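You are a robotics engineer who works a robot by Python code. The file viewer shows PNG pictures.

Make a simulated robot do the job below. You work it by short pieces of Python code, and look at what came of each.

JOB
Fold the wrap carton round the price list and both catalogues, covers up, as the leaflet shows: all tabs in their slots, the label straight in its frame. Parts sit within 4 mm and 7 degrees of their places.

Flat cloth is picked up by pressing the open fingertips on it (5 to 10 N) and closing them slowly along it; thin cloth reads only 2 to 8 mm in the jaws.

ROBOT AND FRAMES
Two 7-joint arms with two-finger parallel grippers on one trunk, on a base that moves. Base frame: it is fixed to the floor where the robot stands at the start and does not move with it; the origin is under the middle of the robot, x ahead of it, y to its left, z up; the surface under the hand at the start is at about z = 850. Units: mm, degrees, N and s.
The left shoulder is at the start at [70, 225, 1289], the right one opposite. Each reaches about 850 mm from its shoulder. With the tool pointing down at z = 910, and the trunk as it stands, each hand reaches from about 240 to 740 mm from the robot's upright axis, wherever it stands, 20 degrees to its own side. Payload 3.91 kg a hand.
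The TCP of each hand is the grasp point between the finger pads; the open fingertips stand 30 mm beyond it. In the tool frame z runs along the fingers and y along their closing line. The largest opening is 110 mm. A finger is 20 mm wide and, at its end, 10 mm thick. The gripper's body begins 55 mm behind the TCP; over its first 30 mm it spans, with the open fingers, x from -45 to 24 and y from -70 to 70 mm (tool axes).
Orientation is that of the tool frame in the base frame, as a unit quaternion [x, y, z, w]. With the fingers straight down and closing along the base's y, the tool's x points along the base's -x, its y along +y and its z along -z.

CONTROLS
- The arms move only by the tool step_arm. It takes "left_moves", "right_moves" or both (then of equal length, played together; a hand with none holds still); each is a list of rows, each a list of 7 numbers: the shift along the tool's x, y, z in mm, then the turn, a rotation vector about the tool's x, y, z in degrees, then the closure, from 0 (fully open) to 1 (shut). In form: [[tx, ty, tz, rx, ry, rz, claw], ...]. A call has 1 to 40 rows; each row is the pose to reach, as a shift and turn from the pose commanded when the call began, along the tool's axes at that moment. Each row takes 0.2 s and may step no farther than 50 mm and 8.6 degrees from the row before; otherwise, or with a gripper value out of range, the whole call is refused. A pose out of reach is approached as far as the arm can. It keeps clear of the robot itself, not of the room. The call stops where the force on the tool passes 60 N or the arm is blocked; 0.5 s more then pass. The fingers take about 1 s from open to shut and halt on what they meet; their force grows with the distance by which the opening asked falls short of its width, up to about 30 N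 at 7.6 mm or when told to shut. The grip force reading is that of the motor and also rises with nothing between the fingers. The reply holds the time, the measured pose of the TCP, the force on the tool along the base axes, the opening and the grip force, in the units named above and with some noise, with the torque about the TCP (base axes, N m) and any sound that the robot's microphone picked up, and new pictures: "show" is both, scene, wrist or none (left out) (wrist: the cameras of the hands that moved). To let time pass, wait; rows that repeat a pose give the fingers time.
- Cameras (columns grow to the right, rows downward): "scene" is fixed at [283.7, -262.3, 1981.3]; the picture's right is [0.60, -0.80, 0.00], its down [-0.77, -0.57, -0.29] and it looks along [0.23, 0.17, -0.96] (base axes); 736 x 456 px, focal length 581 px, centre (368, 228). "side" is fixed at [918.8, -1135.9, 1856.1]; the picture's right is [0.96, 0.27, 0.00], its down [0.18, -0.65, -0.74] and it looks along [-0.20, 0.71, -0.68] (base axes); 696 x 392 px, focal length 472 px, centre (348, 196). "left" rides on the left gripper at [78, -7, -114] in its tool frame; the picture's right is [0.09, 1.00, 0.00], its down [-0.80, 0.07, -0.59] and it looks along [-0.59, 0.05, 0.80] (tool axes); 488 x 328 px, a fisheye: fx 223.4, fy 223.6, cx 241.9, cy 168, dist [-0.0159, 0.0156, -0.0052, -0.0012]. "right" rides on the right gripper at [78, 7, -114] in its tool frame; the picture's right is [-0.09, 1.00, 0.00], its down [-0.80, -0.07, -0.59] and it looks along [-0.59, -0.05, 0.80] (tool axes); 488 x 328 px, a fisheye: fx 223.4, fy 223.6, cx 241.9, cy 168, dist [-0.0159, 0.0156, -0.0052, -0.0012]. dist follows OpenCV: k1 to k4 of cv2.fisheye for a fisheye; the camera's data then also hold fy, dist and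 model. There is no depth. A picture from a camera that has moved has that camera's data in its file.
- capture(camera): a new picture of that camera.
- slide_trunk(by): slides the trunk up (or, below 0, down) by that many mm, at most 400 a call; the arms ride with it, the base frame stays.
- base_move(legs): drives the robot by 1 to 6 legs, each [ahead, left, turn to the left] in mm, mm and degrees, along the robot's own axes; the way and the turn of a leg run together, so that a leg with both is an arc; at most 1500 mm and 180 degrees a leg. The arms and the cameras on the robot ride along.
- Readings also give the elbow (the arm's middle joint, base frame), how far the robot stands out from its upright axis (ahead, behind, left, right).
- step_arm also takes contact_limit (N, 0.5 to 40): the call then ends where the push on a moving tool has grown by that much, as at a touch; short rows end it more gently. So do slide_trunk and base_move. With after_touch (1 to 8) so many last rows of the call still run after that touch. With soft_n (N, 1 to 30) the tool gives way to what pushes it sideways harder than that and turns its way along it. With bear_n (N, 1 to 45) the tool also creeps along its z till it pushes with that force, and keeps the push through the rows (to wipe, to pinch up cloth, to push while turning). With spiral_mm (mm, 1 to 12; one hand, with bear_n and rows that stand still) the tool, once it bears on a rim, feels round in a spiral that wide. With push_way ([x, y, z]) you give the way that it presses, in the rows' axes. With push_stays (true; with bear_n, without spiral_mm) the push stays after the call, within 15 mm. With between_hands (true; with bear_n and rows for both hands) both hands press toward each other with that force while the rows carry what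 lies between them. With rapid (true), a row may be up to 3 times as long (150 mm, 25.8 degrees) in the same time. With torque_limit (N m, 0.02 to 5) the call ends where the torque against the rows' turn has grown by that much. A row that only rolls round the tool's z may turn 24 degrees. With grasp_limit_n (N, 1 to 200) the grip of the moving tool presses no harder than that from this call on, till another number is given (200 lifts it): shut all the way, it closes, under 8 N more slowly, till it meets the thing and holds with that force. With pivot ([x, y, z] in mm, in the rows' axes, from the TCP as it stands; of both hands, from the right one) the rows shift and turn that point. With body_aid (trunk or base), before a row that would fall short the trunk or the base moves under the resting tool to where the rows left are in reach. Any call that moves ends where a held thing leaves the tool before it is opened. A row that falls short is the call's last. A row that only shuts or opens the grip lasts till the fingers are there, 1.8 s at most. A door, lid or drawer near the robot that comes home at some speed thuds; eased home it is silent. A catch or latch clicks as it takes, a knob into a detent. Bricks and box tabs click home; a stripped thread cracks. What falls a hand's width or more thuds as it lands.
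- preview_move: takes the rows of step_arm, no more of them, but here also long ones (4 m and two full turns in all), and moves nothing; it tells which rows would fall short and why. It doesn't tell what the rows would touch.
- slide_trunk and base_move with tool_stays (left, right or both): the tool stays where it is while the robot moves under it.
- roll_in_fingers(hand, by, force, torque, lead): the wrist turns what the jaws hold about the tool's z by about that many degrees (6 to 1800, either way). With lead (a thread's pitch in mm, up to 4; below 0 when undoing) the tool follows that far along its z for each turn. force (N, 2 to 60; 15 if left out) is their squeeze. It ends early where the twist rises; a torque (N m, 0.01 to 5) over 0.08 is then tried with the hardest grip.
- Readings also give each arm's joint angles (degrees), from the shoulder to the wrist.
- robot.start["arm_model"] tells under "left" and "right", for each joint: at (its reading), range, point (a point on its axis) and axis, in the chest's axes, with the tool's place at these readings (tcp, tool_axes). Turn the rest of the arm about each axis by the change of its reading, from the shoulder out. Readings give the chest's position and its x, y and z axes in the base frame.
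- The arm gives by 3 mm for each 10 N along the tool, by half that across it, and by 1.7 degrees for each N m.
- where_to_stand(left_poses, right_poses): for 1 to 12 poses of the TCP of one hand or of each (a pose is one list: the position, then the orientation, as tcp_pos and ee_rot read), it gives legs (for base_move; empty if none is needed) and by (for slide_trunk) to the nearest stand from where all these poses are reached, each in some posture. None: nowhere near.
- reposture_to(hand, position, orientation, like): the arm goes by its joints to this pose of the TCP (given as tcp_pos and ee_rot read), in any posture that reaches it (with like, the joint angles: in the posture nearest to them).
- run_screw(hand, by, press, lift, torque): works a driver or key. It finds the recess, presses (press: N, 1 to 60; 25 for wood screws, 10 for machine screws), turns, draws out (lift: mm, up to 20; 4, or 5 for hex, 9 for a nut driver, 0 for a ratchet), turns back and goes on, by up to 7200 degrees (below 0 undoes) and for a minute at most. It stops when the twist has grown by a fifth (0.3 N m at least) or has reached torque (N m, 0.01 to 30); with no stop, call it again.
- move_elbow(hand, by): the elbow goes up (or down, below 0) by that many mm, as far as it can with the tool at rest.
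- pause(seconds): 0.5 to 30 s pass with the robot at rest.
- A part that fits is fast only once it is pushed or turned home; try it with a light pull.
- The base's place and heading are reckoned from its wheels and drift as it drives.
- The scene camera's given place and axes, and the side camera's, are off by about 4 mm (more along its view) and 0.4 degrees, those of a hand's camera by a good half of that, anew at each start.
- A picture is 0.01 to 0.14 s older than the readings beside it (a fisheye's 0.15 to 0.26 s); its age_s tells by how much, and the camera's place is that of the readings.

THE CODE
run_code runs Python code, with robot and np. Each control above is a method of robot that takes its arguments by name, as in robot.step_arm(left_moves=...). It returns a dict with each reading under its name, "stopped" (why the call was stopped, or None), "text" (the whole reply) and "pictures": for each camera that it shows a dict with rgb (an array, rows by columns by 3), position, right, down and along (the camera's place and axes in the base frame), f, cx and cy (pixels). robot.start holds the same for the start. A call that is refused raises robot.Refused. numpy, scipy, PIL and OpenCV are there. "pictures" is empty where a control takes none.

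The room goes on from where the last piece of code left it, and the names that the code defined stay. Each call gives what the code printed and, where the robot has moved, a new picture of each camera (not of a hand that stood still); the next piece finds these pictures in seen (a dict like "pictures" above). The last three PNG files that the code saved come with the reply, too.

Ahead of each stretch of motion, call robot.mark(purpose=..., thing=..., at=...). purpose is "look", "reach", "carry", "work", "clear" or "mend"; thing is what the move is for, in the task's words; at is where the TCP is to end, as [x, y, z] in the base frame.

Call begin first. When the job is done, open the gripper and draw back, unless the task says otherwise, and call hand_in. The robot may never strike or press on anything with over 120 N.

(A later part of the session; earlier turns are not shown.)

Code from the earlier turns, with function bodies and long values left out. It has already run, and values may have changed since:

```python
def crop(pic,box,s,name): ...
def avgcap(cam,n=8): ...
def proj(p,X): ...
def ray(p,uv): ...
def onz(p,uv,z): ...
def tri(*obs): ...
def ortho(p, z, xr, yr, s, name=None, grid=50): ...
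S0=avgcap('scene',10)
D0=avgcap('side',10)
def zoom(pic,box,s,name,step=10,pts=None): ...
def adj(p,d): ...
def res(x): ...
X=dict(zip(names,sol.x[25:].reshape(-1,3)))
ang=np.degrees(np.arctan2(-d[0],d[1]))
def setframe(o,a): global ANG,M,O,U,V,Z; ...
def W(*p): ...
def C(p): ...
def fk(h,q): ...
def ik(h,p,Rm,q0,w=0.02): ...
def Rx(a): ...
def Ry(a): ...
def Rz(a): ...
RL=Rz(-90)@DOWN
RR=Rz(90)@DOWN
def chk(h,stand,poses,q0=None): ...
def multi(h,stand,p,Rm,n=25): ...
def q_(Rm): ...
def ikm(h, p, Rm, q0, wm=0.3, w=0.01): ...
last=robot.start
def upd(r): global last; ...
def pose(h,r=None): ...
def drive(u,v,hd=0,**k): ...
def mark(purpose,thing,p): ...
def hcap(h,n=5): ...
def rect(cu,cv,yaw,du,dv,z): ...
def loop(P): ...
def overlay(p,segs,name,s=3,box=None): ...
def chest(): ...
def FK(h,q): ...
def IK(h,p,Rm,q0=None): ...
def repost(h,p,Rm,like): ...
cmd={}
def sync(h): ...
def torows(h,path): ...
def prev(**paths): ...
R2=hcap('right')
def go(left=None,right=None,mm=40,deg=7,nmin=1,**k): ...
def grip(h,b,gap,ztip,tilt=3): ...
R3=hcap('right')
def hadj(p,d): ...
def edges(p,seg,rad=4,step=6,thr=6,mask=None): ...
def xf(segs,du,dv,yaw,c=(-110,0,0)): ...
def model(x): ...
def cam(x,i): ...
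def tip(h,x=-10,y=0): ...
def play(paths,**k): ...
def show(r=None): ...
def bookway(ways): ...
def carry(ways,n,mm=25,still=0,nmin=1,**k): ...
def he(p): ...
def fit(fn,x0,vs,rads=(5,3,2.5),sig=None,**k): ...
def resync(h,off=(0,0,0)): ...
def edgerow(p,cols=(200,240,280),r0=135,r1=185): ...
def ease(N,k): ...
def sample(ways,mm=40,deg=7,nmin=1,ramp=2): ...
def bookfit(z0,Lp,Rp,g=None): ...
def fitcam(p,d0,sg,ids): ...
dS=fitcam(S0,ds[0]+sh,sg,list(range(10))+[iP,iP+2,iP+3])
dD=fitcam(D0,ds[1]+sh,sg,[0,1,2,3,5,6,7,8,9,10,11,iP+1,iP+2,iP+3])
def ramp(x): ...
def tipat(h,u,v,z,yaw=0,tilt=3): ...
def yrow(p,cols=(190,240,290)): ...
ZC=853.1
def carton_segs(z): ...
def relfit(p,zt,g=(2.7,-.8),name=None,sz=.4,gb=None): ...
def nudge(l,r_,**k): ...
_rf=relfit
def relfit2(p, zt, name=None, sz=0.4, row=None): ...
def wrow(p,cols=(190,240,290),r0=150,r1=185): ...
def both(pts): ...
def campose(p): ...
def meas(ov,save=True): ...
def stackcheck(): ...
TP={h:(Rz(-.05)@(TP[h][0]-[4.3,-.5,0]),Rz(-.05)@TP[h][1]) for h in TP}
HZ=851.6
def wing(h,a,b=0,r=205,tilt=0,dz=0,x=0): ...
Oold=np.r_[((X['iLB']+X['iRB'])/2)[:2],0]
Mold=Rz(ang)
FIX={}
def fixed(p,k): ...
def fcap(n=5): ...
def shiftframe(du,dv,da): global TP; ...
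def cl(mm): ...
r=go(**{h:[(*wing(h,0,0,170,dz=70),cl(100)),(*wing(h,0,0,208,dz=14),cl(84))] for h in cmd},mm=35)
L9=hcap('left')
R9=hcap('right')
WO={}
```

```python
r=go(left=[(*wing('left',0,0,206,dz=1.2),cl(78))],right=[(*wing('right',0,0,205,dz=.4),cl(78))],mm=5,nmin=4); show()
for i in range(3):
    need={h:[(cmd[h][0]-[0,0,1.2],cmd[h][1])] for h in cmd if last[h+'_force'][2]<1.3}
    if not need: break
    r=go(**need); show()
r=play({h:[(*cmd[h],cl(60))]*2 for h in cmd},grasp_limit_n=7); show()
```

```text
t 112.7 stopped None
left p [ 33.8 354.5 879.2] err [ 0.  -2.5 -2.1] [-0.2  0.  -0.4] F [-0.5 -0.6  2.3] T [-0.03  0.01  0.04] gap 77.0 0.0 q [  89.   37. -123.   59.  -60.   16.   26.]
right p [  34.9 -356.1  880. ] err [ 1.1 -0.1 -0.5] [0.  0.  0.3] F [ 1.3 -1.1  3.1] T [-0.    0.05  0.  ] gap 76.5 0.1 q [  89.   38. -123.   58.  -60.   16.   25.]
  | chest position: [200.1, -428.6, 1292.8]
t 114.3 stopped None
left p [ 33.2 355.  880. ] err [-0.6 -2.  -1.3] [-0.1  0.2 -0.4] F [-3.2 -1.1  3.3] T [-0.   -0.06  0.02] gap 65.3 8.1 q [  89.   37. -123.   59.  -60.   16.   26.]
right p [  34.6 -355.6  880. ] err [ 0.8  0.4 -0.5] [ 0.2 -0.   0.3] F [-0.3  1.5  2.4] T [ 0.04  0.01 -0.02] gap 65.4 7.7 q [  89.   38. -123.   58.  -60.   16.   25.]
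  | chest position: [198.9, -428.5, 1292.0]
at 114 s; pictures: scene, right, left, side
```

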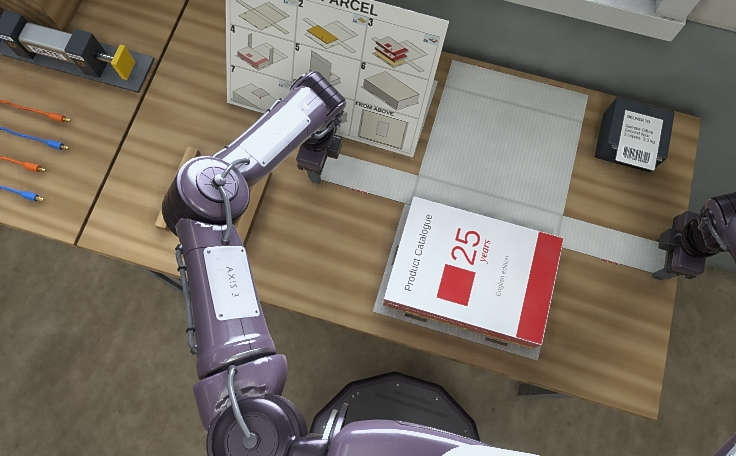

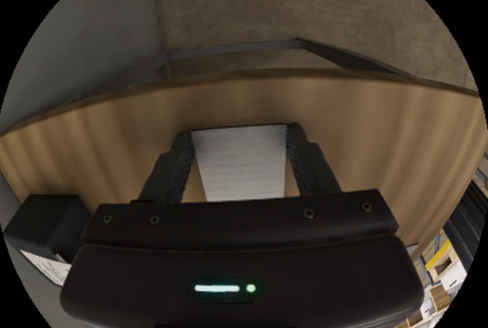

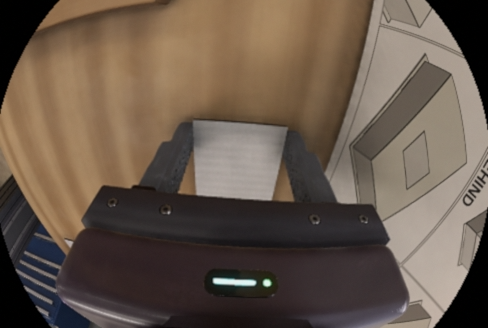

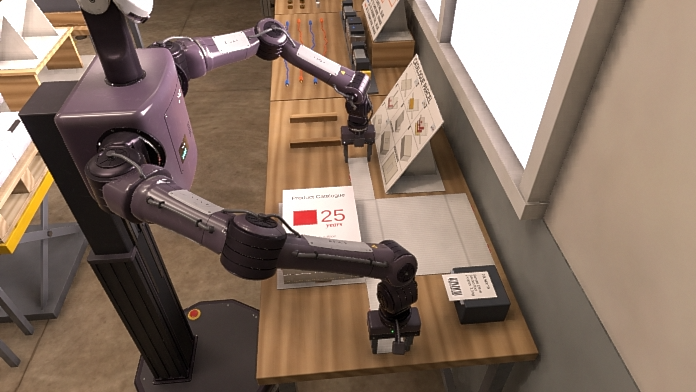

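```python
mark('work','wrap carton side flaps',wing('right',90,0,203)[0])
r=go(**{h:[wing(h,a,0,205,dz=1) for a in(5,10,15,20,25,30)] for h in cmd},mm=16); show()
L9=hcap('left');R9=hcap('right');zoom(L9,(120,90,370,210),5,'a.png');zoom(R9,(120,90,370,210),5,'b.png')
```

```text
t 116.6 stopped None
left p [ 32.6 328.  982.2] err [-1.2 -0.6 -1.4] [-0.   0.3 -0.1] F [-3.8  0.5  0.1] T [0.03 0.18 0.08] gap 65.2 7.5 q [ 100.   40. -119.   69.  -72.   15.   30.]
right p [  34.2 -328.6  982. ] err [ 0.4 -0.1 -1.6] [0.2 0.1 0.1] F [-2.  -0.4 -0.8] T [-0.06  0.09 -0.02] gap 65.5 5.3 q [ 100.   41. -119.   68.  -72.   16.   28.]
  | chest position: [199.2, -428.4, 1292.0]
at 117 s; pictures: scene, right, left, side, a.png, b.png
```

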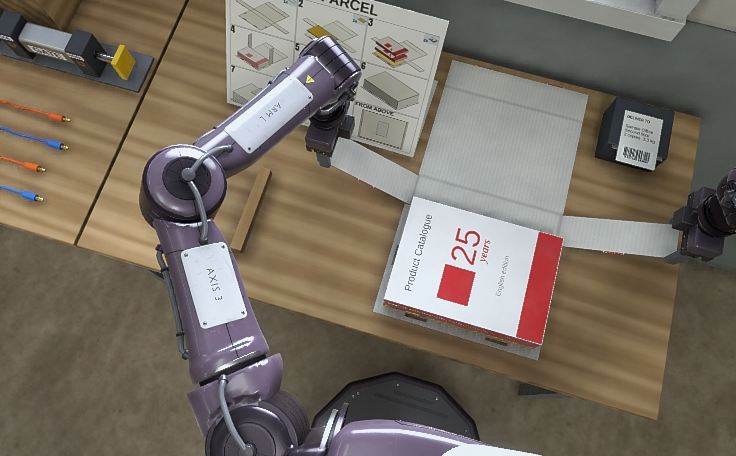

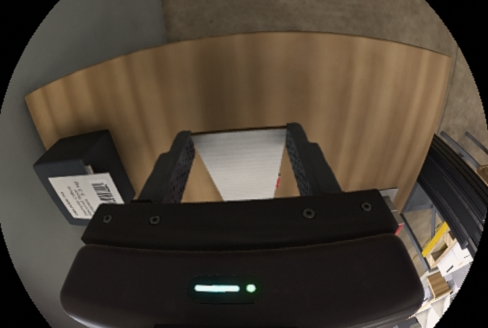

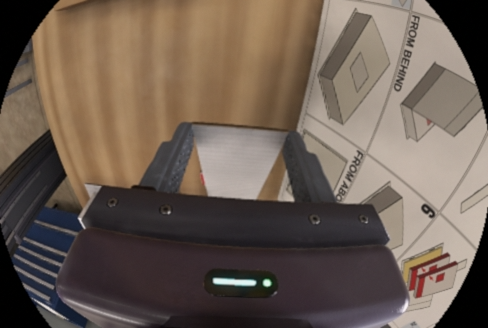

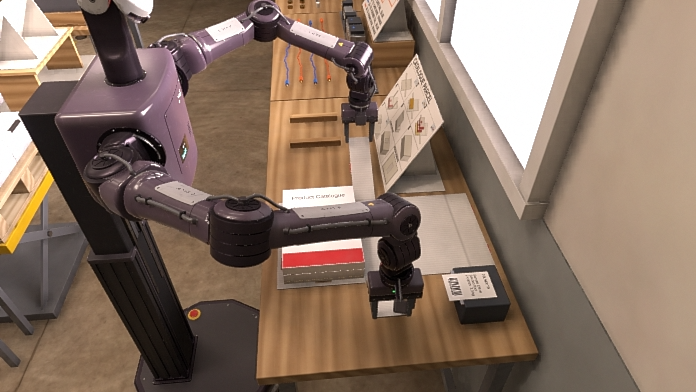

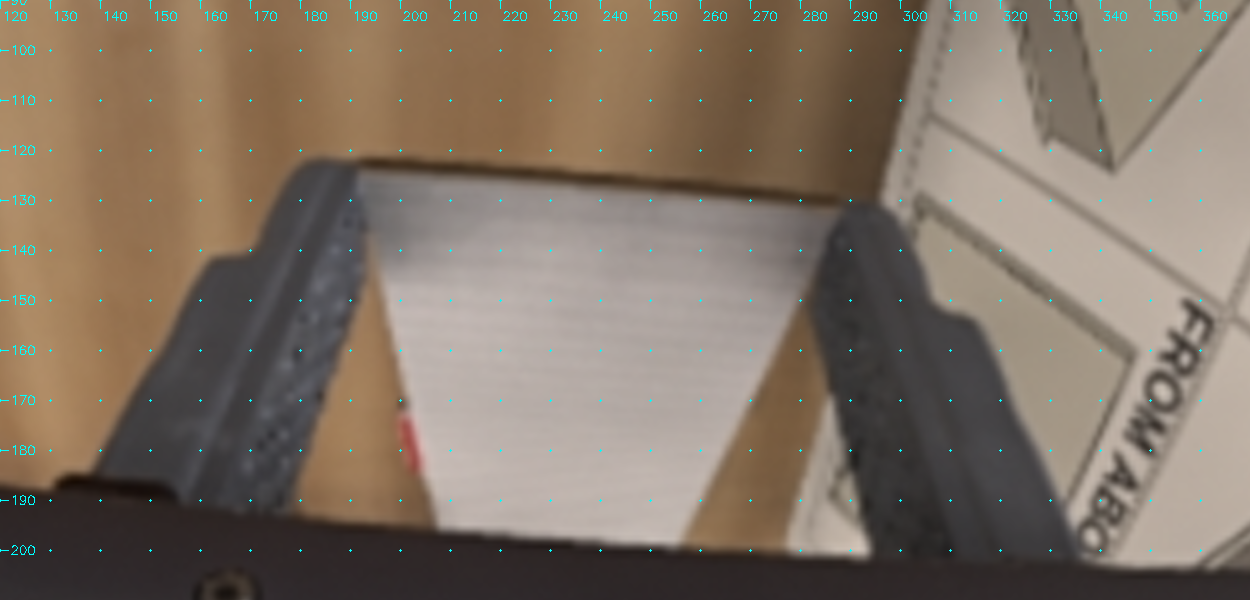

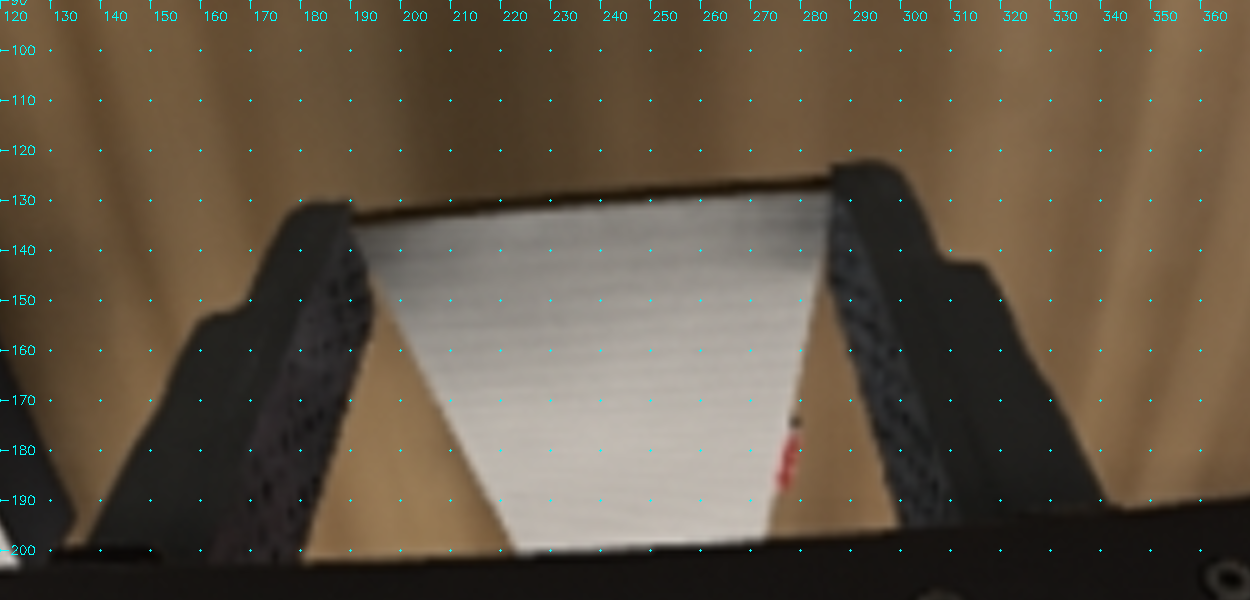

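```python
def wing(h,a,b=0,r=205,tilt=0,dz=0,x=0,z=28.5,u=33.8):
    s=1 if h=='left' else -1; Rb=Ry(-b)
    p=np.array([u,s*(151+r*np.cos(np.radians(a))),r*np.sin(np.radians(a))+dz])
    Rm=Rb@(Rx(-tilt)@RL if s>0 else Rx(tilt)@RR)
    return Rb@p+[0,0,HZ]-Rm@np.array([x,0,z]),Rm
r=go(**{h:[wing(h,a,0,211.5-max(0,a-70)*.3,dz=1,x=7,z=27,u=33) for a in range(35,96,5)] for h in cmd},mm=20); show()
L9=hcap('left');R9=hcap('right');zoom(L9,(120,90,370,210),5,'a.png');zoom(R9,(120,90,370,210),5,'b.png')
```

```text
t 119.7 stopped None
left p [  34.5  123.5 1086. ] err [ 1.5 -2.7  3.2] [-0.1 -0.2 -0.3] F [ 2.2 -1.2  9. ] T [0.09 0.   0.01] gap 65.4 8.0 q [ 113.   17. -119.   73.  -75.   27.   54.]
right p [  33.9 -127.1 1086.4] err [ 0.9 -0.9  3.6] [ 0.1 -0.1  0.2] F [1.9 0.9 8. ] T [-0.05 -0.1   0.03] gap 65.9 5.5 q [ 113.   18. -119.   74.  -75.   27.   53.]
  | chest position: [199.1, -428.6, 1291.9]
at 120 s; pictures: scene, right, left, side, a.png, b.png
```

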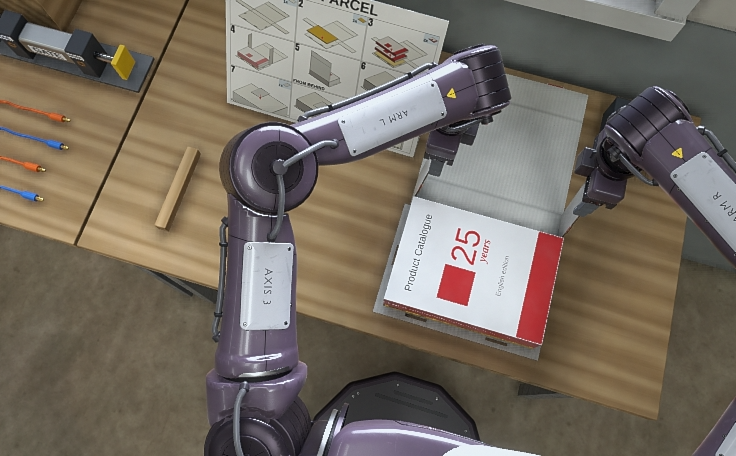

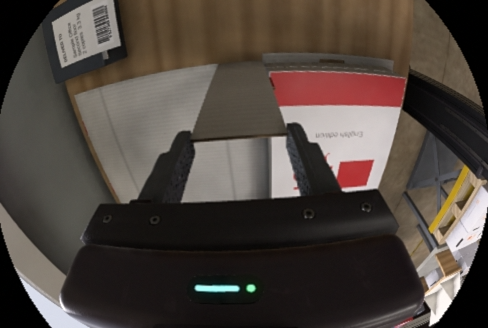

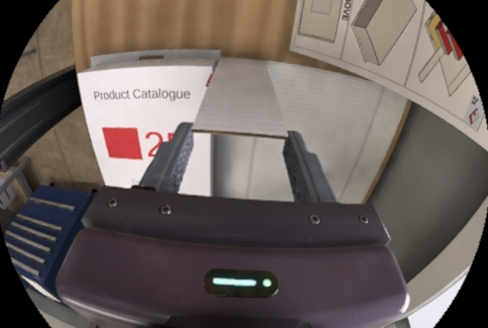

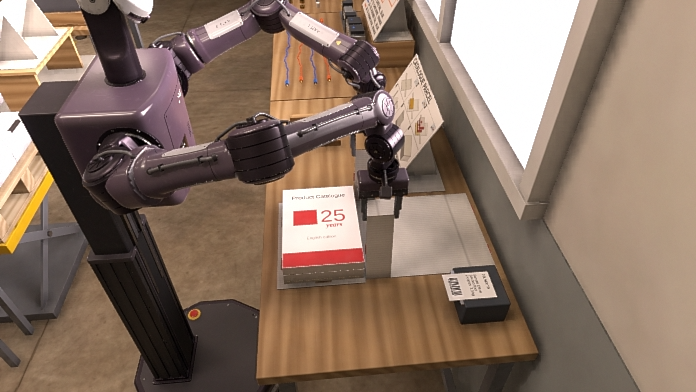

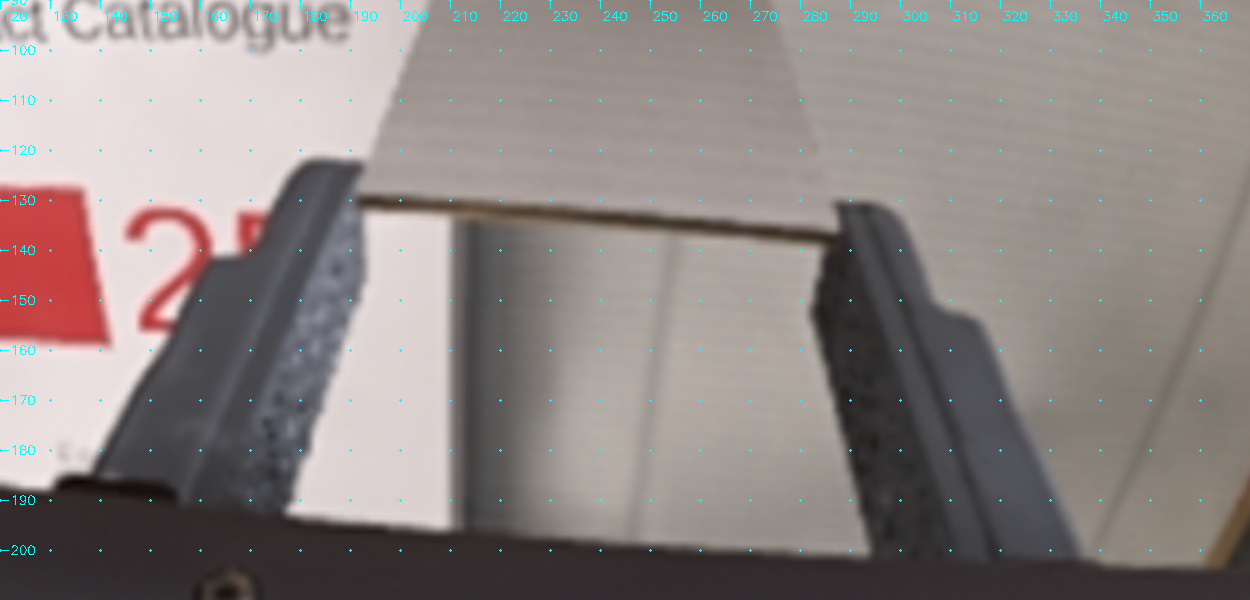

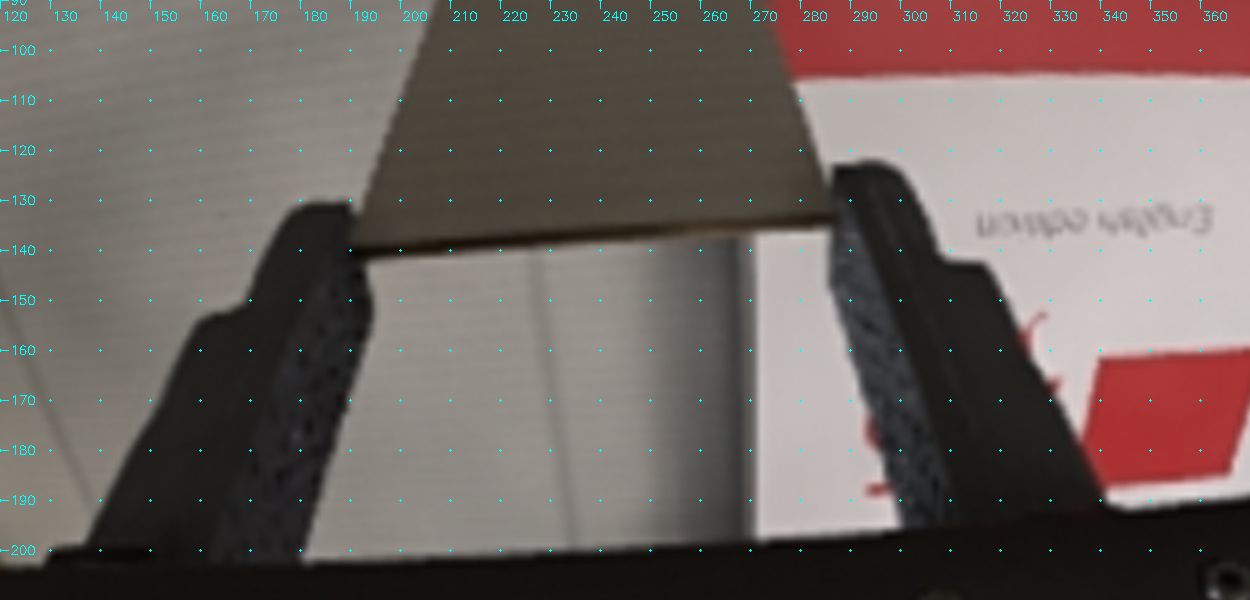

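```python
r=go(**{h:[wing(h,a,0,207.5,dz=1,x=7,z=27,u=33,tilt=t) for a,t in((99,1),(104,2),(109,3))] for h in cmd},mm=10); show()
L9=hcap('left');R9=hcap('right');zoom(L9,(120,60,370,210),4,'c.png')
mark('clear','wrap carton side flaps',cmd['right'][0])
r=play({h:[(*cmd[h],cl(80))]*2 for h in cmd}); show()
```

```text
t 121.6 stopped None
left p [  32.8   75.7 1075.7] err [-0.2 -2.2 -0.4] [ 0.2 -0.1 -0. ] F [ 0.9 -0.2  1.1] T [0.04 0.03 0.03] gap 65.2 7.8 q [ 110.   12. -116.   70.  -74.   27.   58.]
right p [  33.9  -77.2 1073.9] err [ 0.9  0.6 -2.2] [-0.1  0.2  0.2] F [-1.5 -0.3 -0.3] T [-0.02 -0.03 -0.14] gap 65.4 5.5 q [ 110.   14. -116.   71.  -74.   27.   57.]
  | chest position: [201.1, -428.6, 1293.0]
t 122.5 stopped None
left p [  32.6   75.6 1075.2] err [-0.4 -2.3 -0.9] [-0.3 -0.1 -0. ] F [-0.1 -0.1 -0.9] T [ 0.02 -0.03  0.  ] gap 80.5 0.2 q [ 110.   13. -115.   71.  -74.   26.   58.]
right p [  34.1  -77.1 1073.7] err [ 1.1  0.8 -2.4] [0.  0.4 0.1] F [ 0.4 -0.3  0.5] T [ 0.02 -0.03  0.  ] gap 79.6 0.0 q [ 110.   14. -116.   71.  -74.   27.   57.]
  | chest position: [201.2, -428.5, 1293.0]
at 123 s; pictures: scene, right, left, side, c.png
```

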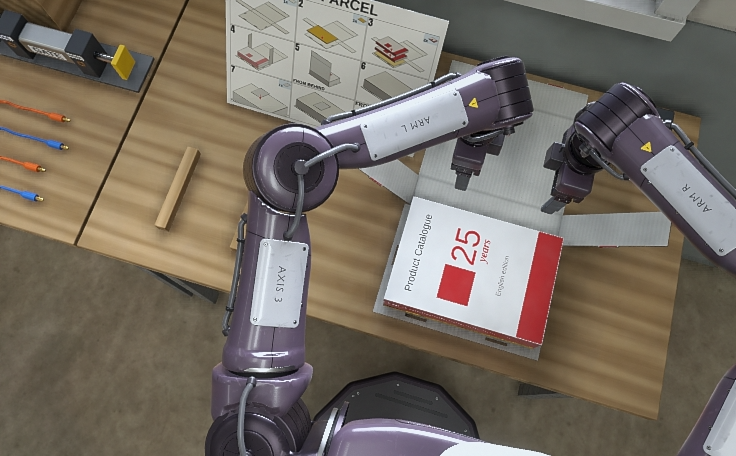

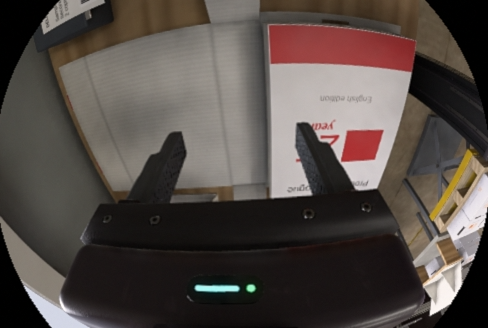

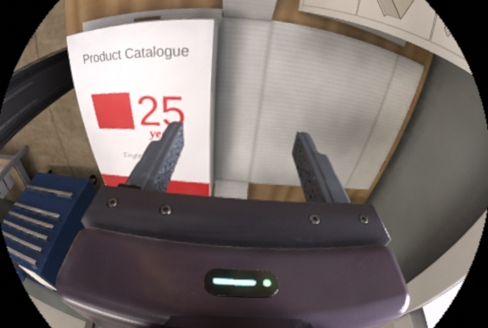

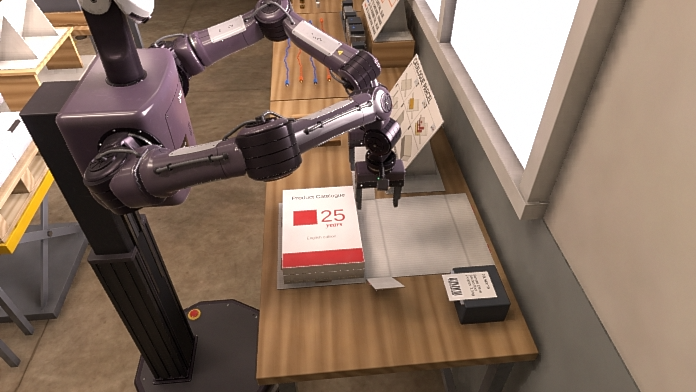

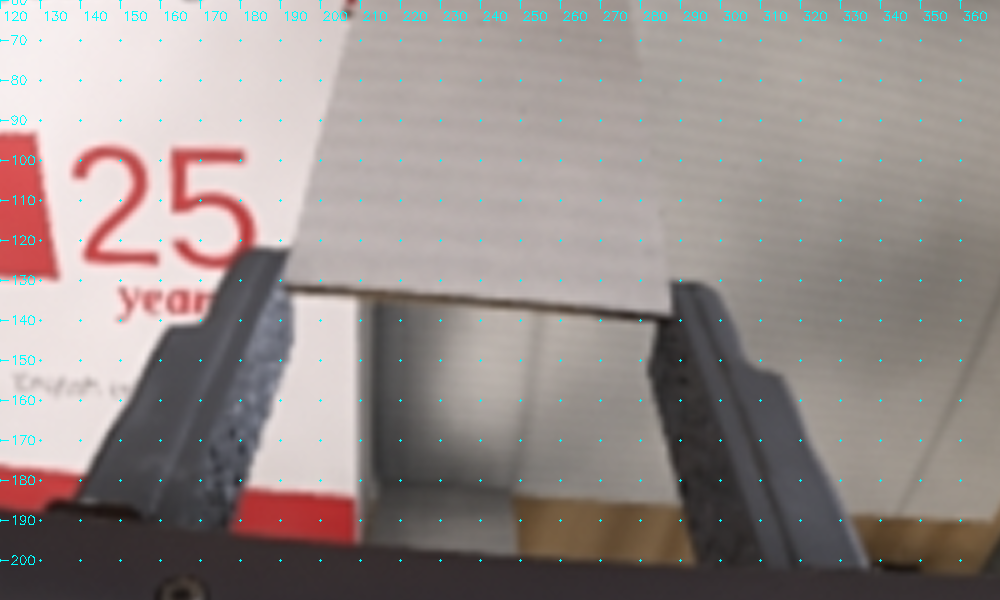

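```python
def cart(aL,aR,b,c=0,d=0,face=0):
    """outlines of the carton's panels; face=+1 inner face, -1 outer"""
    o=np.array([0,0,HZ]); Rb=Ry(-b); t=np.array([0,0,1.5*face]); out={}
    def pan(org,Rm,pts): return loop([org+Rm@(np.array([p[0],p[1],0])+t) for p in pts])
    out['wall']=pan(o,Rb,[(0,-151),(67.5,-151),(67.5,151),(0,151)])
    out['L']=pan(o+[0,151,0],Rb@Rx(aL),[(.8,0),(.8,215.5),(67,215.5),(67,0)])
    out['R']=pan(o+[0,-151,0],Rb@Rx(-aR),[(.8,0),(.8,-215.5),(67,-215.5),(67,0)])
    o2=o+Rb@[67.5,0,0]; Rc=Ry(-b-c); out['lid']=pan(o2,Rc,[(0,-152.6),(220,-152.6),(220,152.6),(0,152.6)])
    o3=o2+Rc@[220,0,0]; Rd=Ry(-b-c-d); out['flap']=pan(o3,Rd,[(0,-152.6),(67,-152.6),(67,152.6),(0,152.6)])
    return out
def allseg(c): return sum(c.values(),[])
S2,D2=fcap()
fn=lambda x:cart(x[0],x[1],0,face=1)['L']+cart(x[0],x[1],0,face=1)['R']
best=min((fit(fn,[a,a],[(S2,[0,2,4,5,6])],rads=(3,2),step=4) for a in(35,40,45,50)),key=lambda z:z[1]); print(best)
overlay(S2,allseg(cart(*best[0],0,face=1)),'a.png',4,(300,50,700,370));overlay(D2,allseg(cart(*best[0],0,face=1)),'b.png',5,(270,110,520,320))
```

```text
(array([46.3, 45.3]), 0.14541235321260737, 176)
at 123 s; pictures: a.png, b.png
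```

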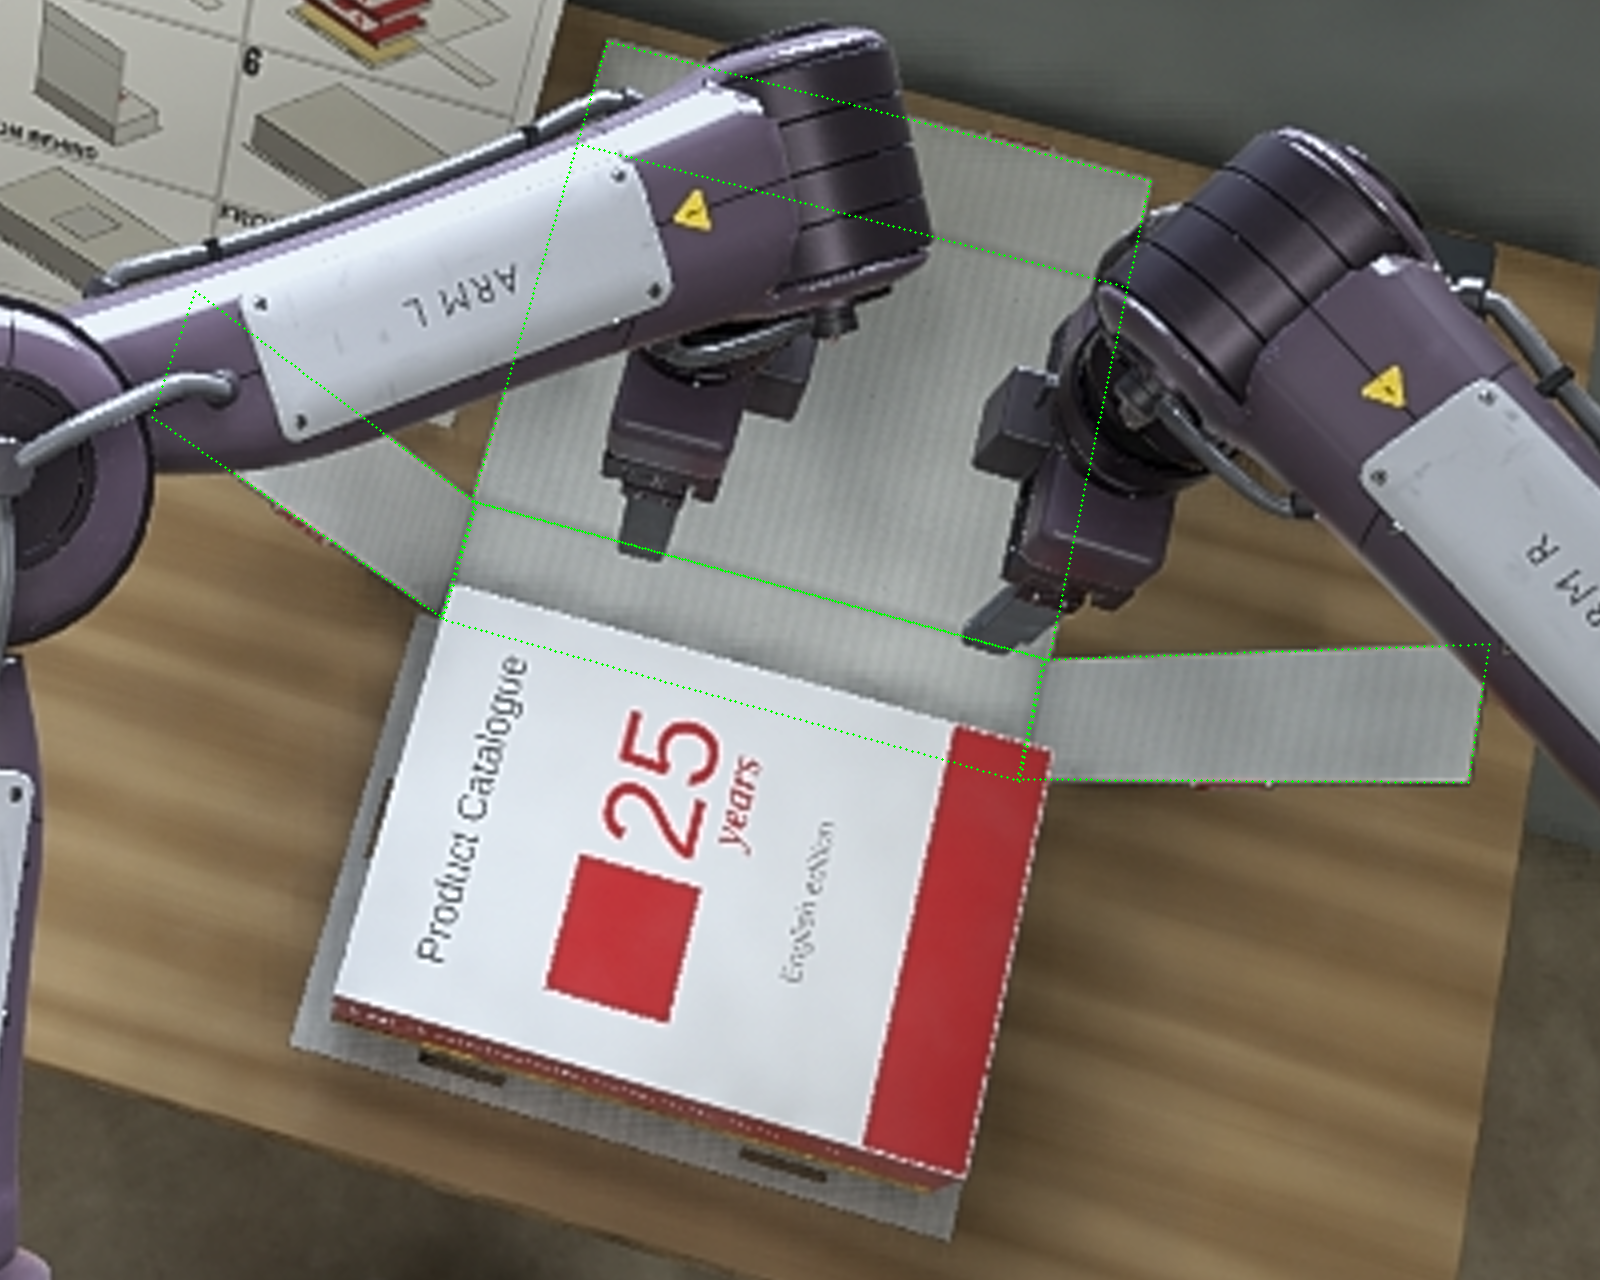

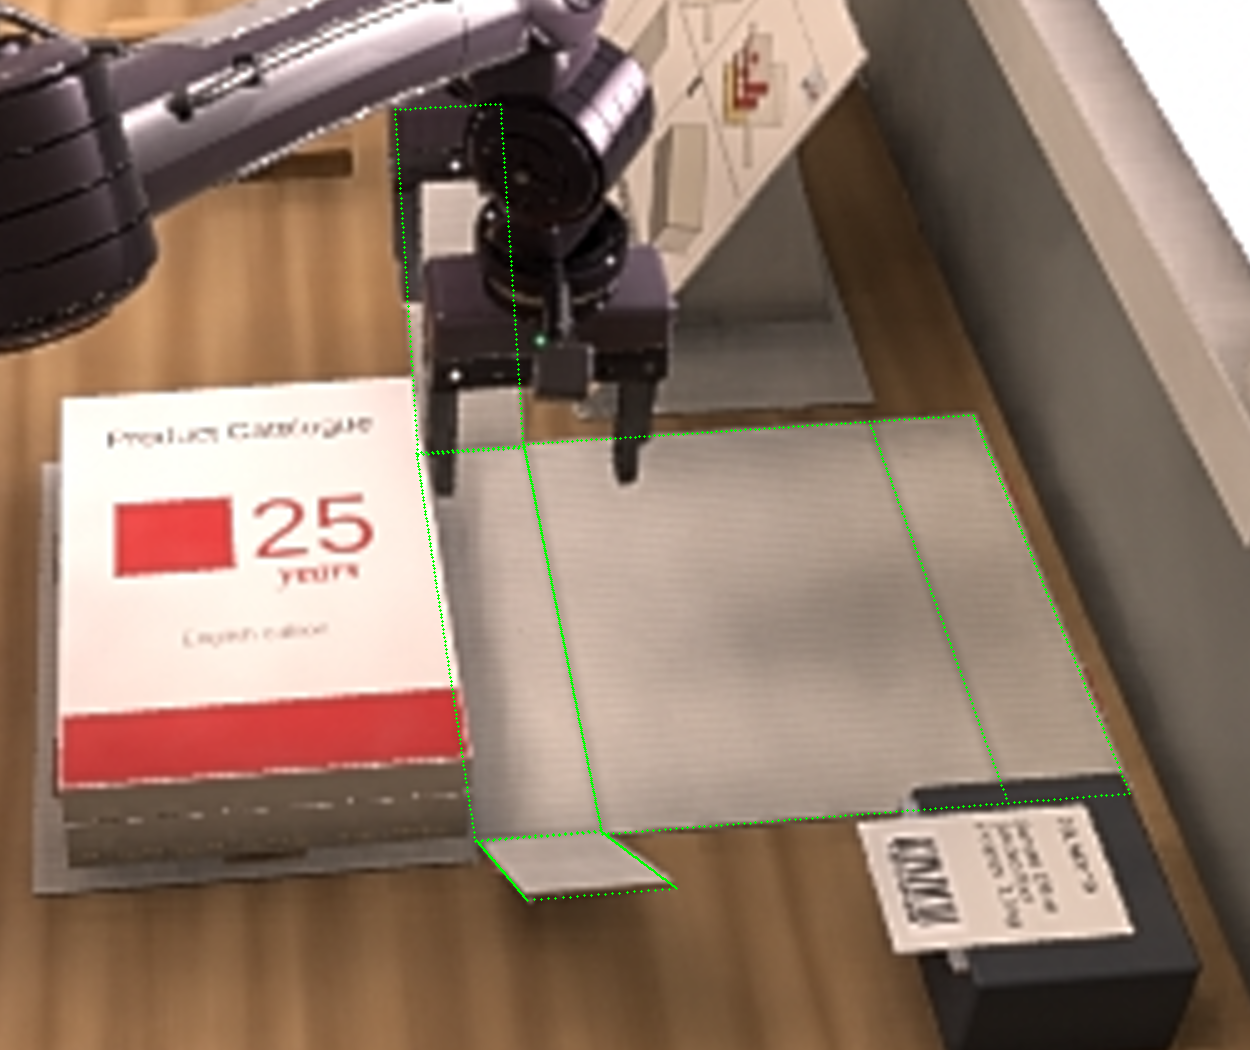

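```python
G=46.
def cageR(h,p,t=0,psi=14):
    s=1 if h=='left' else -1; return Rz(-s*psi)@Ry(-p)@Rx(-s*t)@(RL if s>0 else RR)
def cage(h,b,c,rB=None,p=None,t=None,back=0):
    s=1 if h=='left' else -1
    p=25*b/90 if p is None else p; t=3*b/90 if t is None else t; rB=170-18*min(b,80)/80 if rB is None else rB
    Rm=cageR(h,p,t); A_=Rm@[-10,-s*G/2,30]; B_=Rm@[-1,s*G/2,30]
    P=Ry(-b)@np.array([67+back,0,rB])+[0,0,HZ]-B_; P[1]=s*(152.5+c)-A_[1]
    return P,Rm
def cage0(h,a,out=0,up=0):
    P,Rm=cage(h,0,215.5*np.cos(np.radians(a))+out,back=4); return P+[0,0,215.5*(np.sin(np.radians(a))-1)+up],Rm
prev(**{h:[cage0(h,46,14,60),cage0(h,46,12),cage0(h,66),cage0(h,86.5),cage(h,30,11),cage(h,60,7),cage(h,84,0),cage(h,92,-1)] for h in cmd})
q=np.array(last['left_joint angles'])
for b in(0,30,60,90): q,e,m=IK('left',*cage('left',b,0),q); print(b,cage('left',b,0)[0],q,e,m)
mark('reach','wrap carton side flaps',cage0('right',46,10)[0])
r=go(**{h:[(*cage0(h,46,-40,78),cl(G+6)),(*cage0(h,46,14,52),cl(G)),cage0(h,46,12)] for h in cmd},mm=35,grasp_limit_n=200); show()
mark('work','wrap carton side flaps',cage0('right',86.5)[0])
r=go(**{h:[cage0(h,a) for a in(47,55,63,71,79,86.5)] for h in cmd},mm=22); show()
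```

```text
every row is in reach
0 [  44.9  156.6 1051.6] [ 113.2   16.7 -128.8   72.1  -66.    30.5   40.1] 0.0029081675044386555 17.968414125132924
30 [ -49.5  158.2 1052.8] [ 119.8   35.6 -124.6  107.3  -61.7   11.8   55.3] 0.00021098469816449768 22.283321810199496
60 [-131.3  159.9 1010. ] [ 108.4   50.6 -117.   128.7  -63.1  -12.4   60.1] 0.007214347269460581 15.317494959650986
90 [-183.9  161.7  936. ] [ 53.1  64.5 -80.3 134.6 -59.1 -43.8  37.9] 0.02762402040781188 9.365458188239757
t 125.3 stopped None
left p [ 49.4 317.2 987. ] err [ 0.5 -1.1 -4.1] [-0.3 -0.3 -0.3] F [0.1 0.7 0. ] T [-0.02 -0.   -0.02] gap 47.2 0.0 q [ 105.   35. -128.   67.  -67.   22.   19.]
right p [  49.8 -320.1  988.4] err [ 0.8 -1.8 -2.7] [0.2 0.1 0.3] F [ 0.6 -0.6 -0.2] T [ 0.01 -0.03 -0.03] gap 47.5 0.0 q [ 105.   36. -128.   67.  -67.   23.   18.]
  | chest position: [200.8, -428.8, 1290.0]
t 127.7 stopped None
left p [  48.8  167.2 1051.3] err [-0.1 -2.6  0.1] [-0.2 -0.1 -0.3] F [ 0.6  1.  -0.8] T [ 0.   -0.04 -0.01] gap 47.2 0.1 q [ 108.   21. -119.   70.  -74.   24.   34.]
right p [  48.6 -171.6 1049.7] err [-0.3 -1.8 -1.5] [ 0.3 -0.   0.1] F [-0.2  0.3 -0.7] T [-0.02  0.02  0.  ] gap 47.5 0.0 q [ 108.   23. -118.   70.  -75.   23.   32.]
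  | chest position: [201.1, -428.4, 1289.7]
at 128 s; pictures: scene, right, left, side
```

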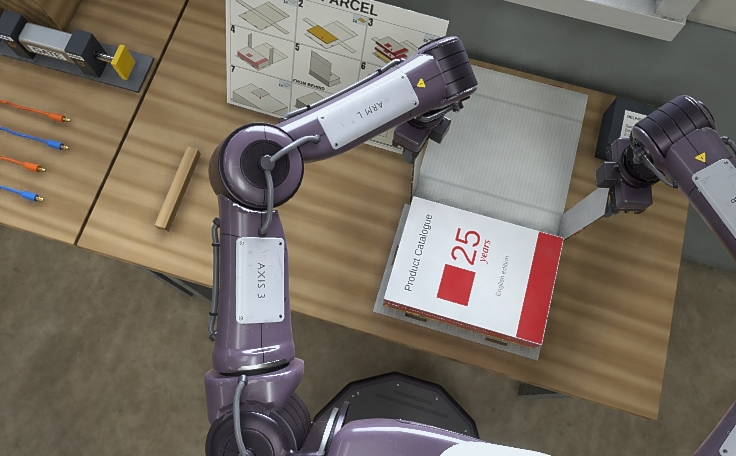

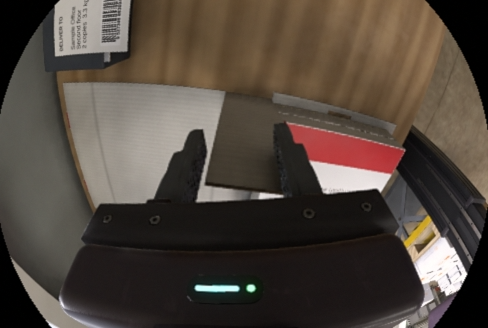

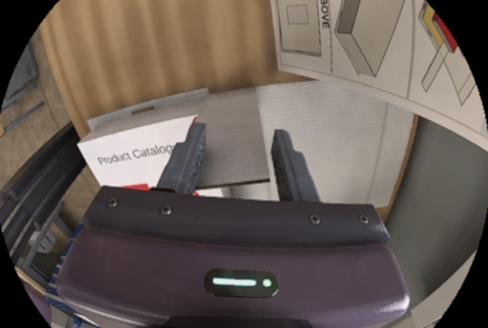

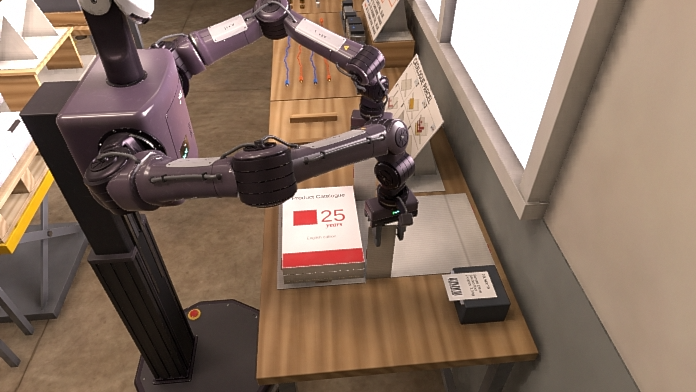

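```python
def wingfit(a0,b0,ids=(1,2),box=(100,40,400,210)):
    out={}
    for h,k,nm in(('left','L','a.png'),('right','R','b.png')):
        p=hcap(h,4); c=he(p); m=np.zeros((328,488),np.uint8); m[3:188,20:470]=1
        fn=lambda x:cart(x[0],x[0],x[1],face=-1)[k]
        x,e,n=fit(fn,[a0,b0],[(c,list(ids))],rads=(5,3,2),step=3,mask=m,sig=[3,3]); P,Rm=pose(h)
        A_,B_=fn(x)[2]; s=1 if h=='left' else -1; tb=P+Rm@[0,s*G/2,30]; d=(B_-A_)/np.linalg.norm(B_-A_); q=A_+d*((tb-A_)@d)
        print(h,x.round(2),round(e,2),n,'rear edge in tool',Rm.T@(q-P)); overlay(c,fn(x),nm,5,box); out[h]=(x,Rm.T@(q-P))
    return out
o=wingfit(87,0)
assert all(abs(o[h][1][0])<7 for h in o)
mark('work','wrap carton back wall',cage('right',90,0)[0])
r=go(**{h:[cage(h,b,12) for b in(0,6,12,18,24,30)] for h in cmd},mm=14); show()
o=wingfit(86.5,30)
```

```text
left [87.2  0.1] 0.1 89 rear edge in tool [-1.6 18.7 30. ]
right [86.8  0.6] 0.29 77 rear edge in tool [ -5.3 -18.6  29.8]
t 130.0 stopped None
left p [ -49.8  168.3 1052.4] err [-0.3 -1.9 -0.4] [-0.2  0.2  0. ] F [1.3 0.5 2.2] T [-0.03 -0.06 -0.02] gap 45.2 0.9 q [ 112.   41. -114.  107.  -70.    7.   51.]
right p [ -49.7 -170.  1053.7] err [-0.2  0.3  0.9] [0.1 0.1 0.3] F [ 1.6 -0.1  2.4] T [ 0.05 -0.08  0.05] gap 45.0 0.9 q [ 112.   43. -114.  107.  -71.    7.   49.]
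  | chest position: [198.8, -429.2, 1292.0]
left [87.4 29.5] 0.78 67 rear edge in tool [-0.8 24.7 29.4]
right [86.9 30.8] 0.35 72 rear edge in tool [ -2.  -20.9  31.1]
at 130 s; pictures: scene, right, left, side, a.png, b.png
```

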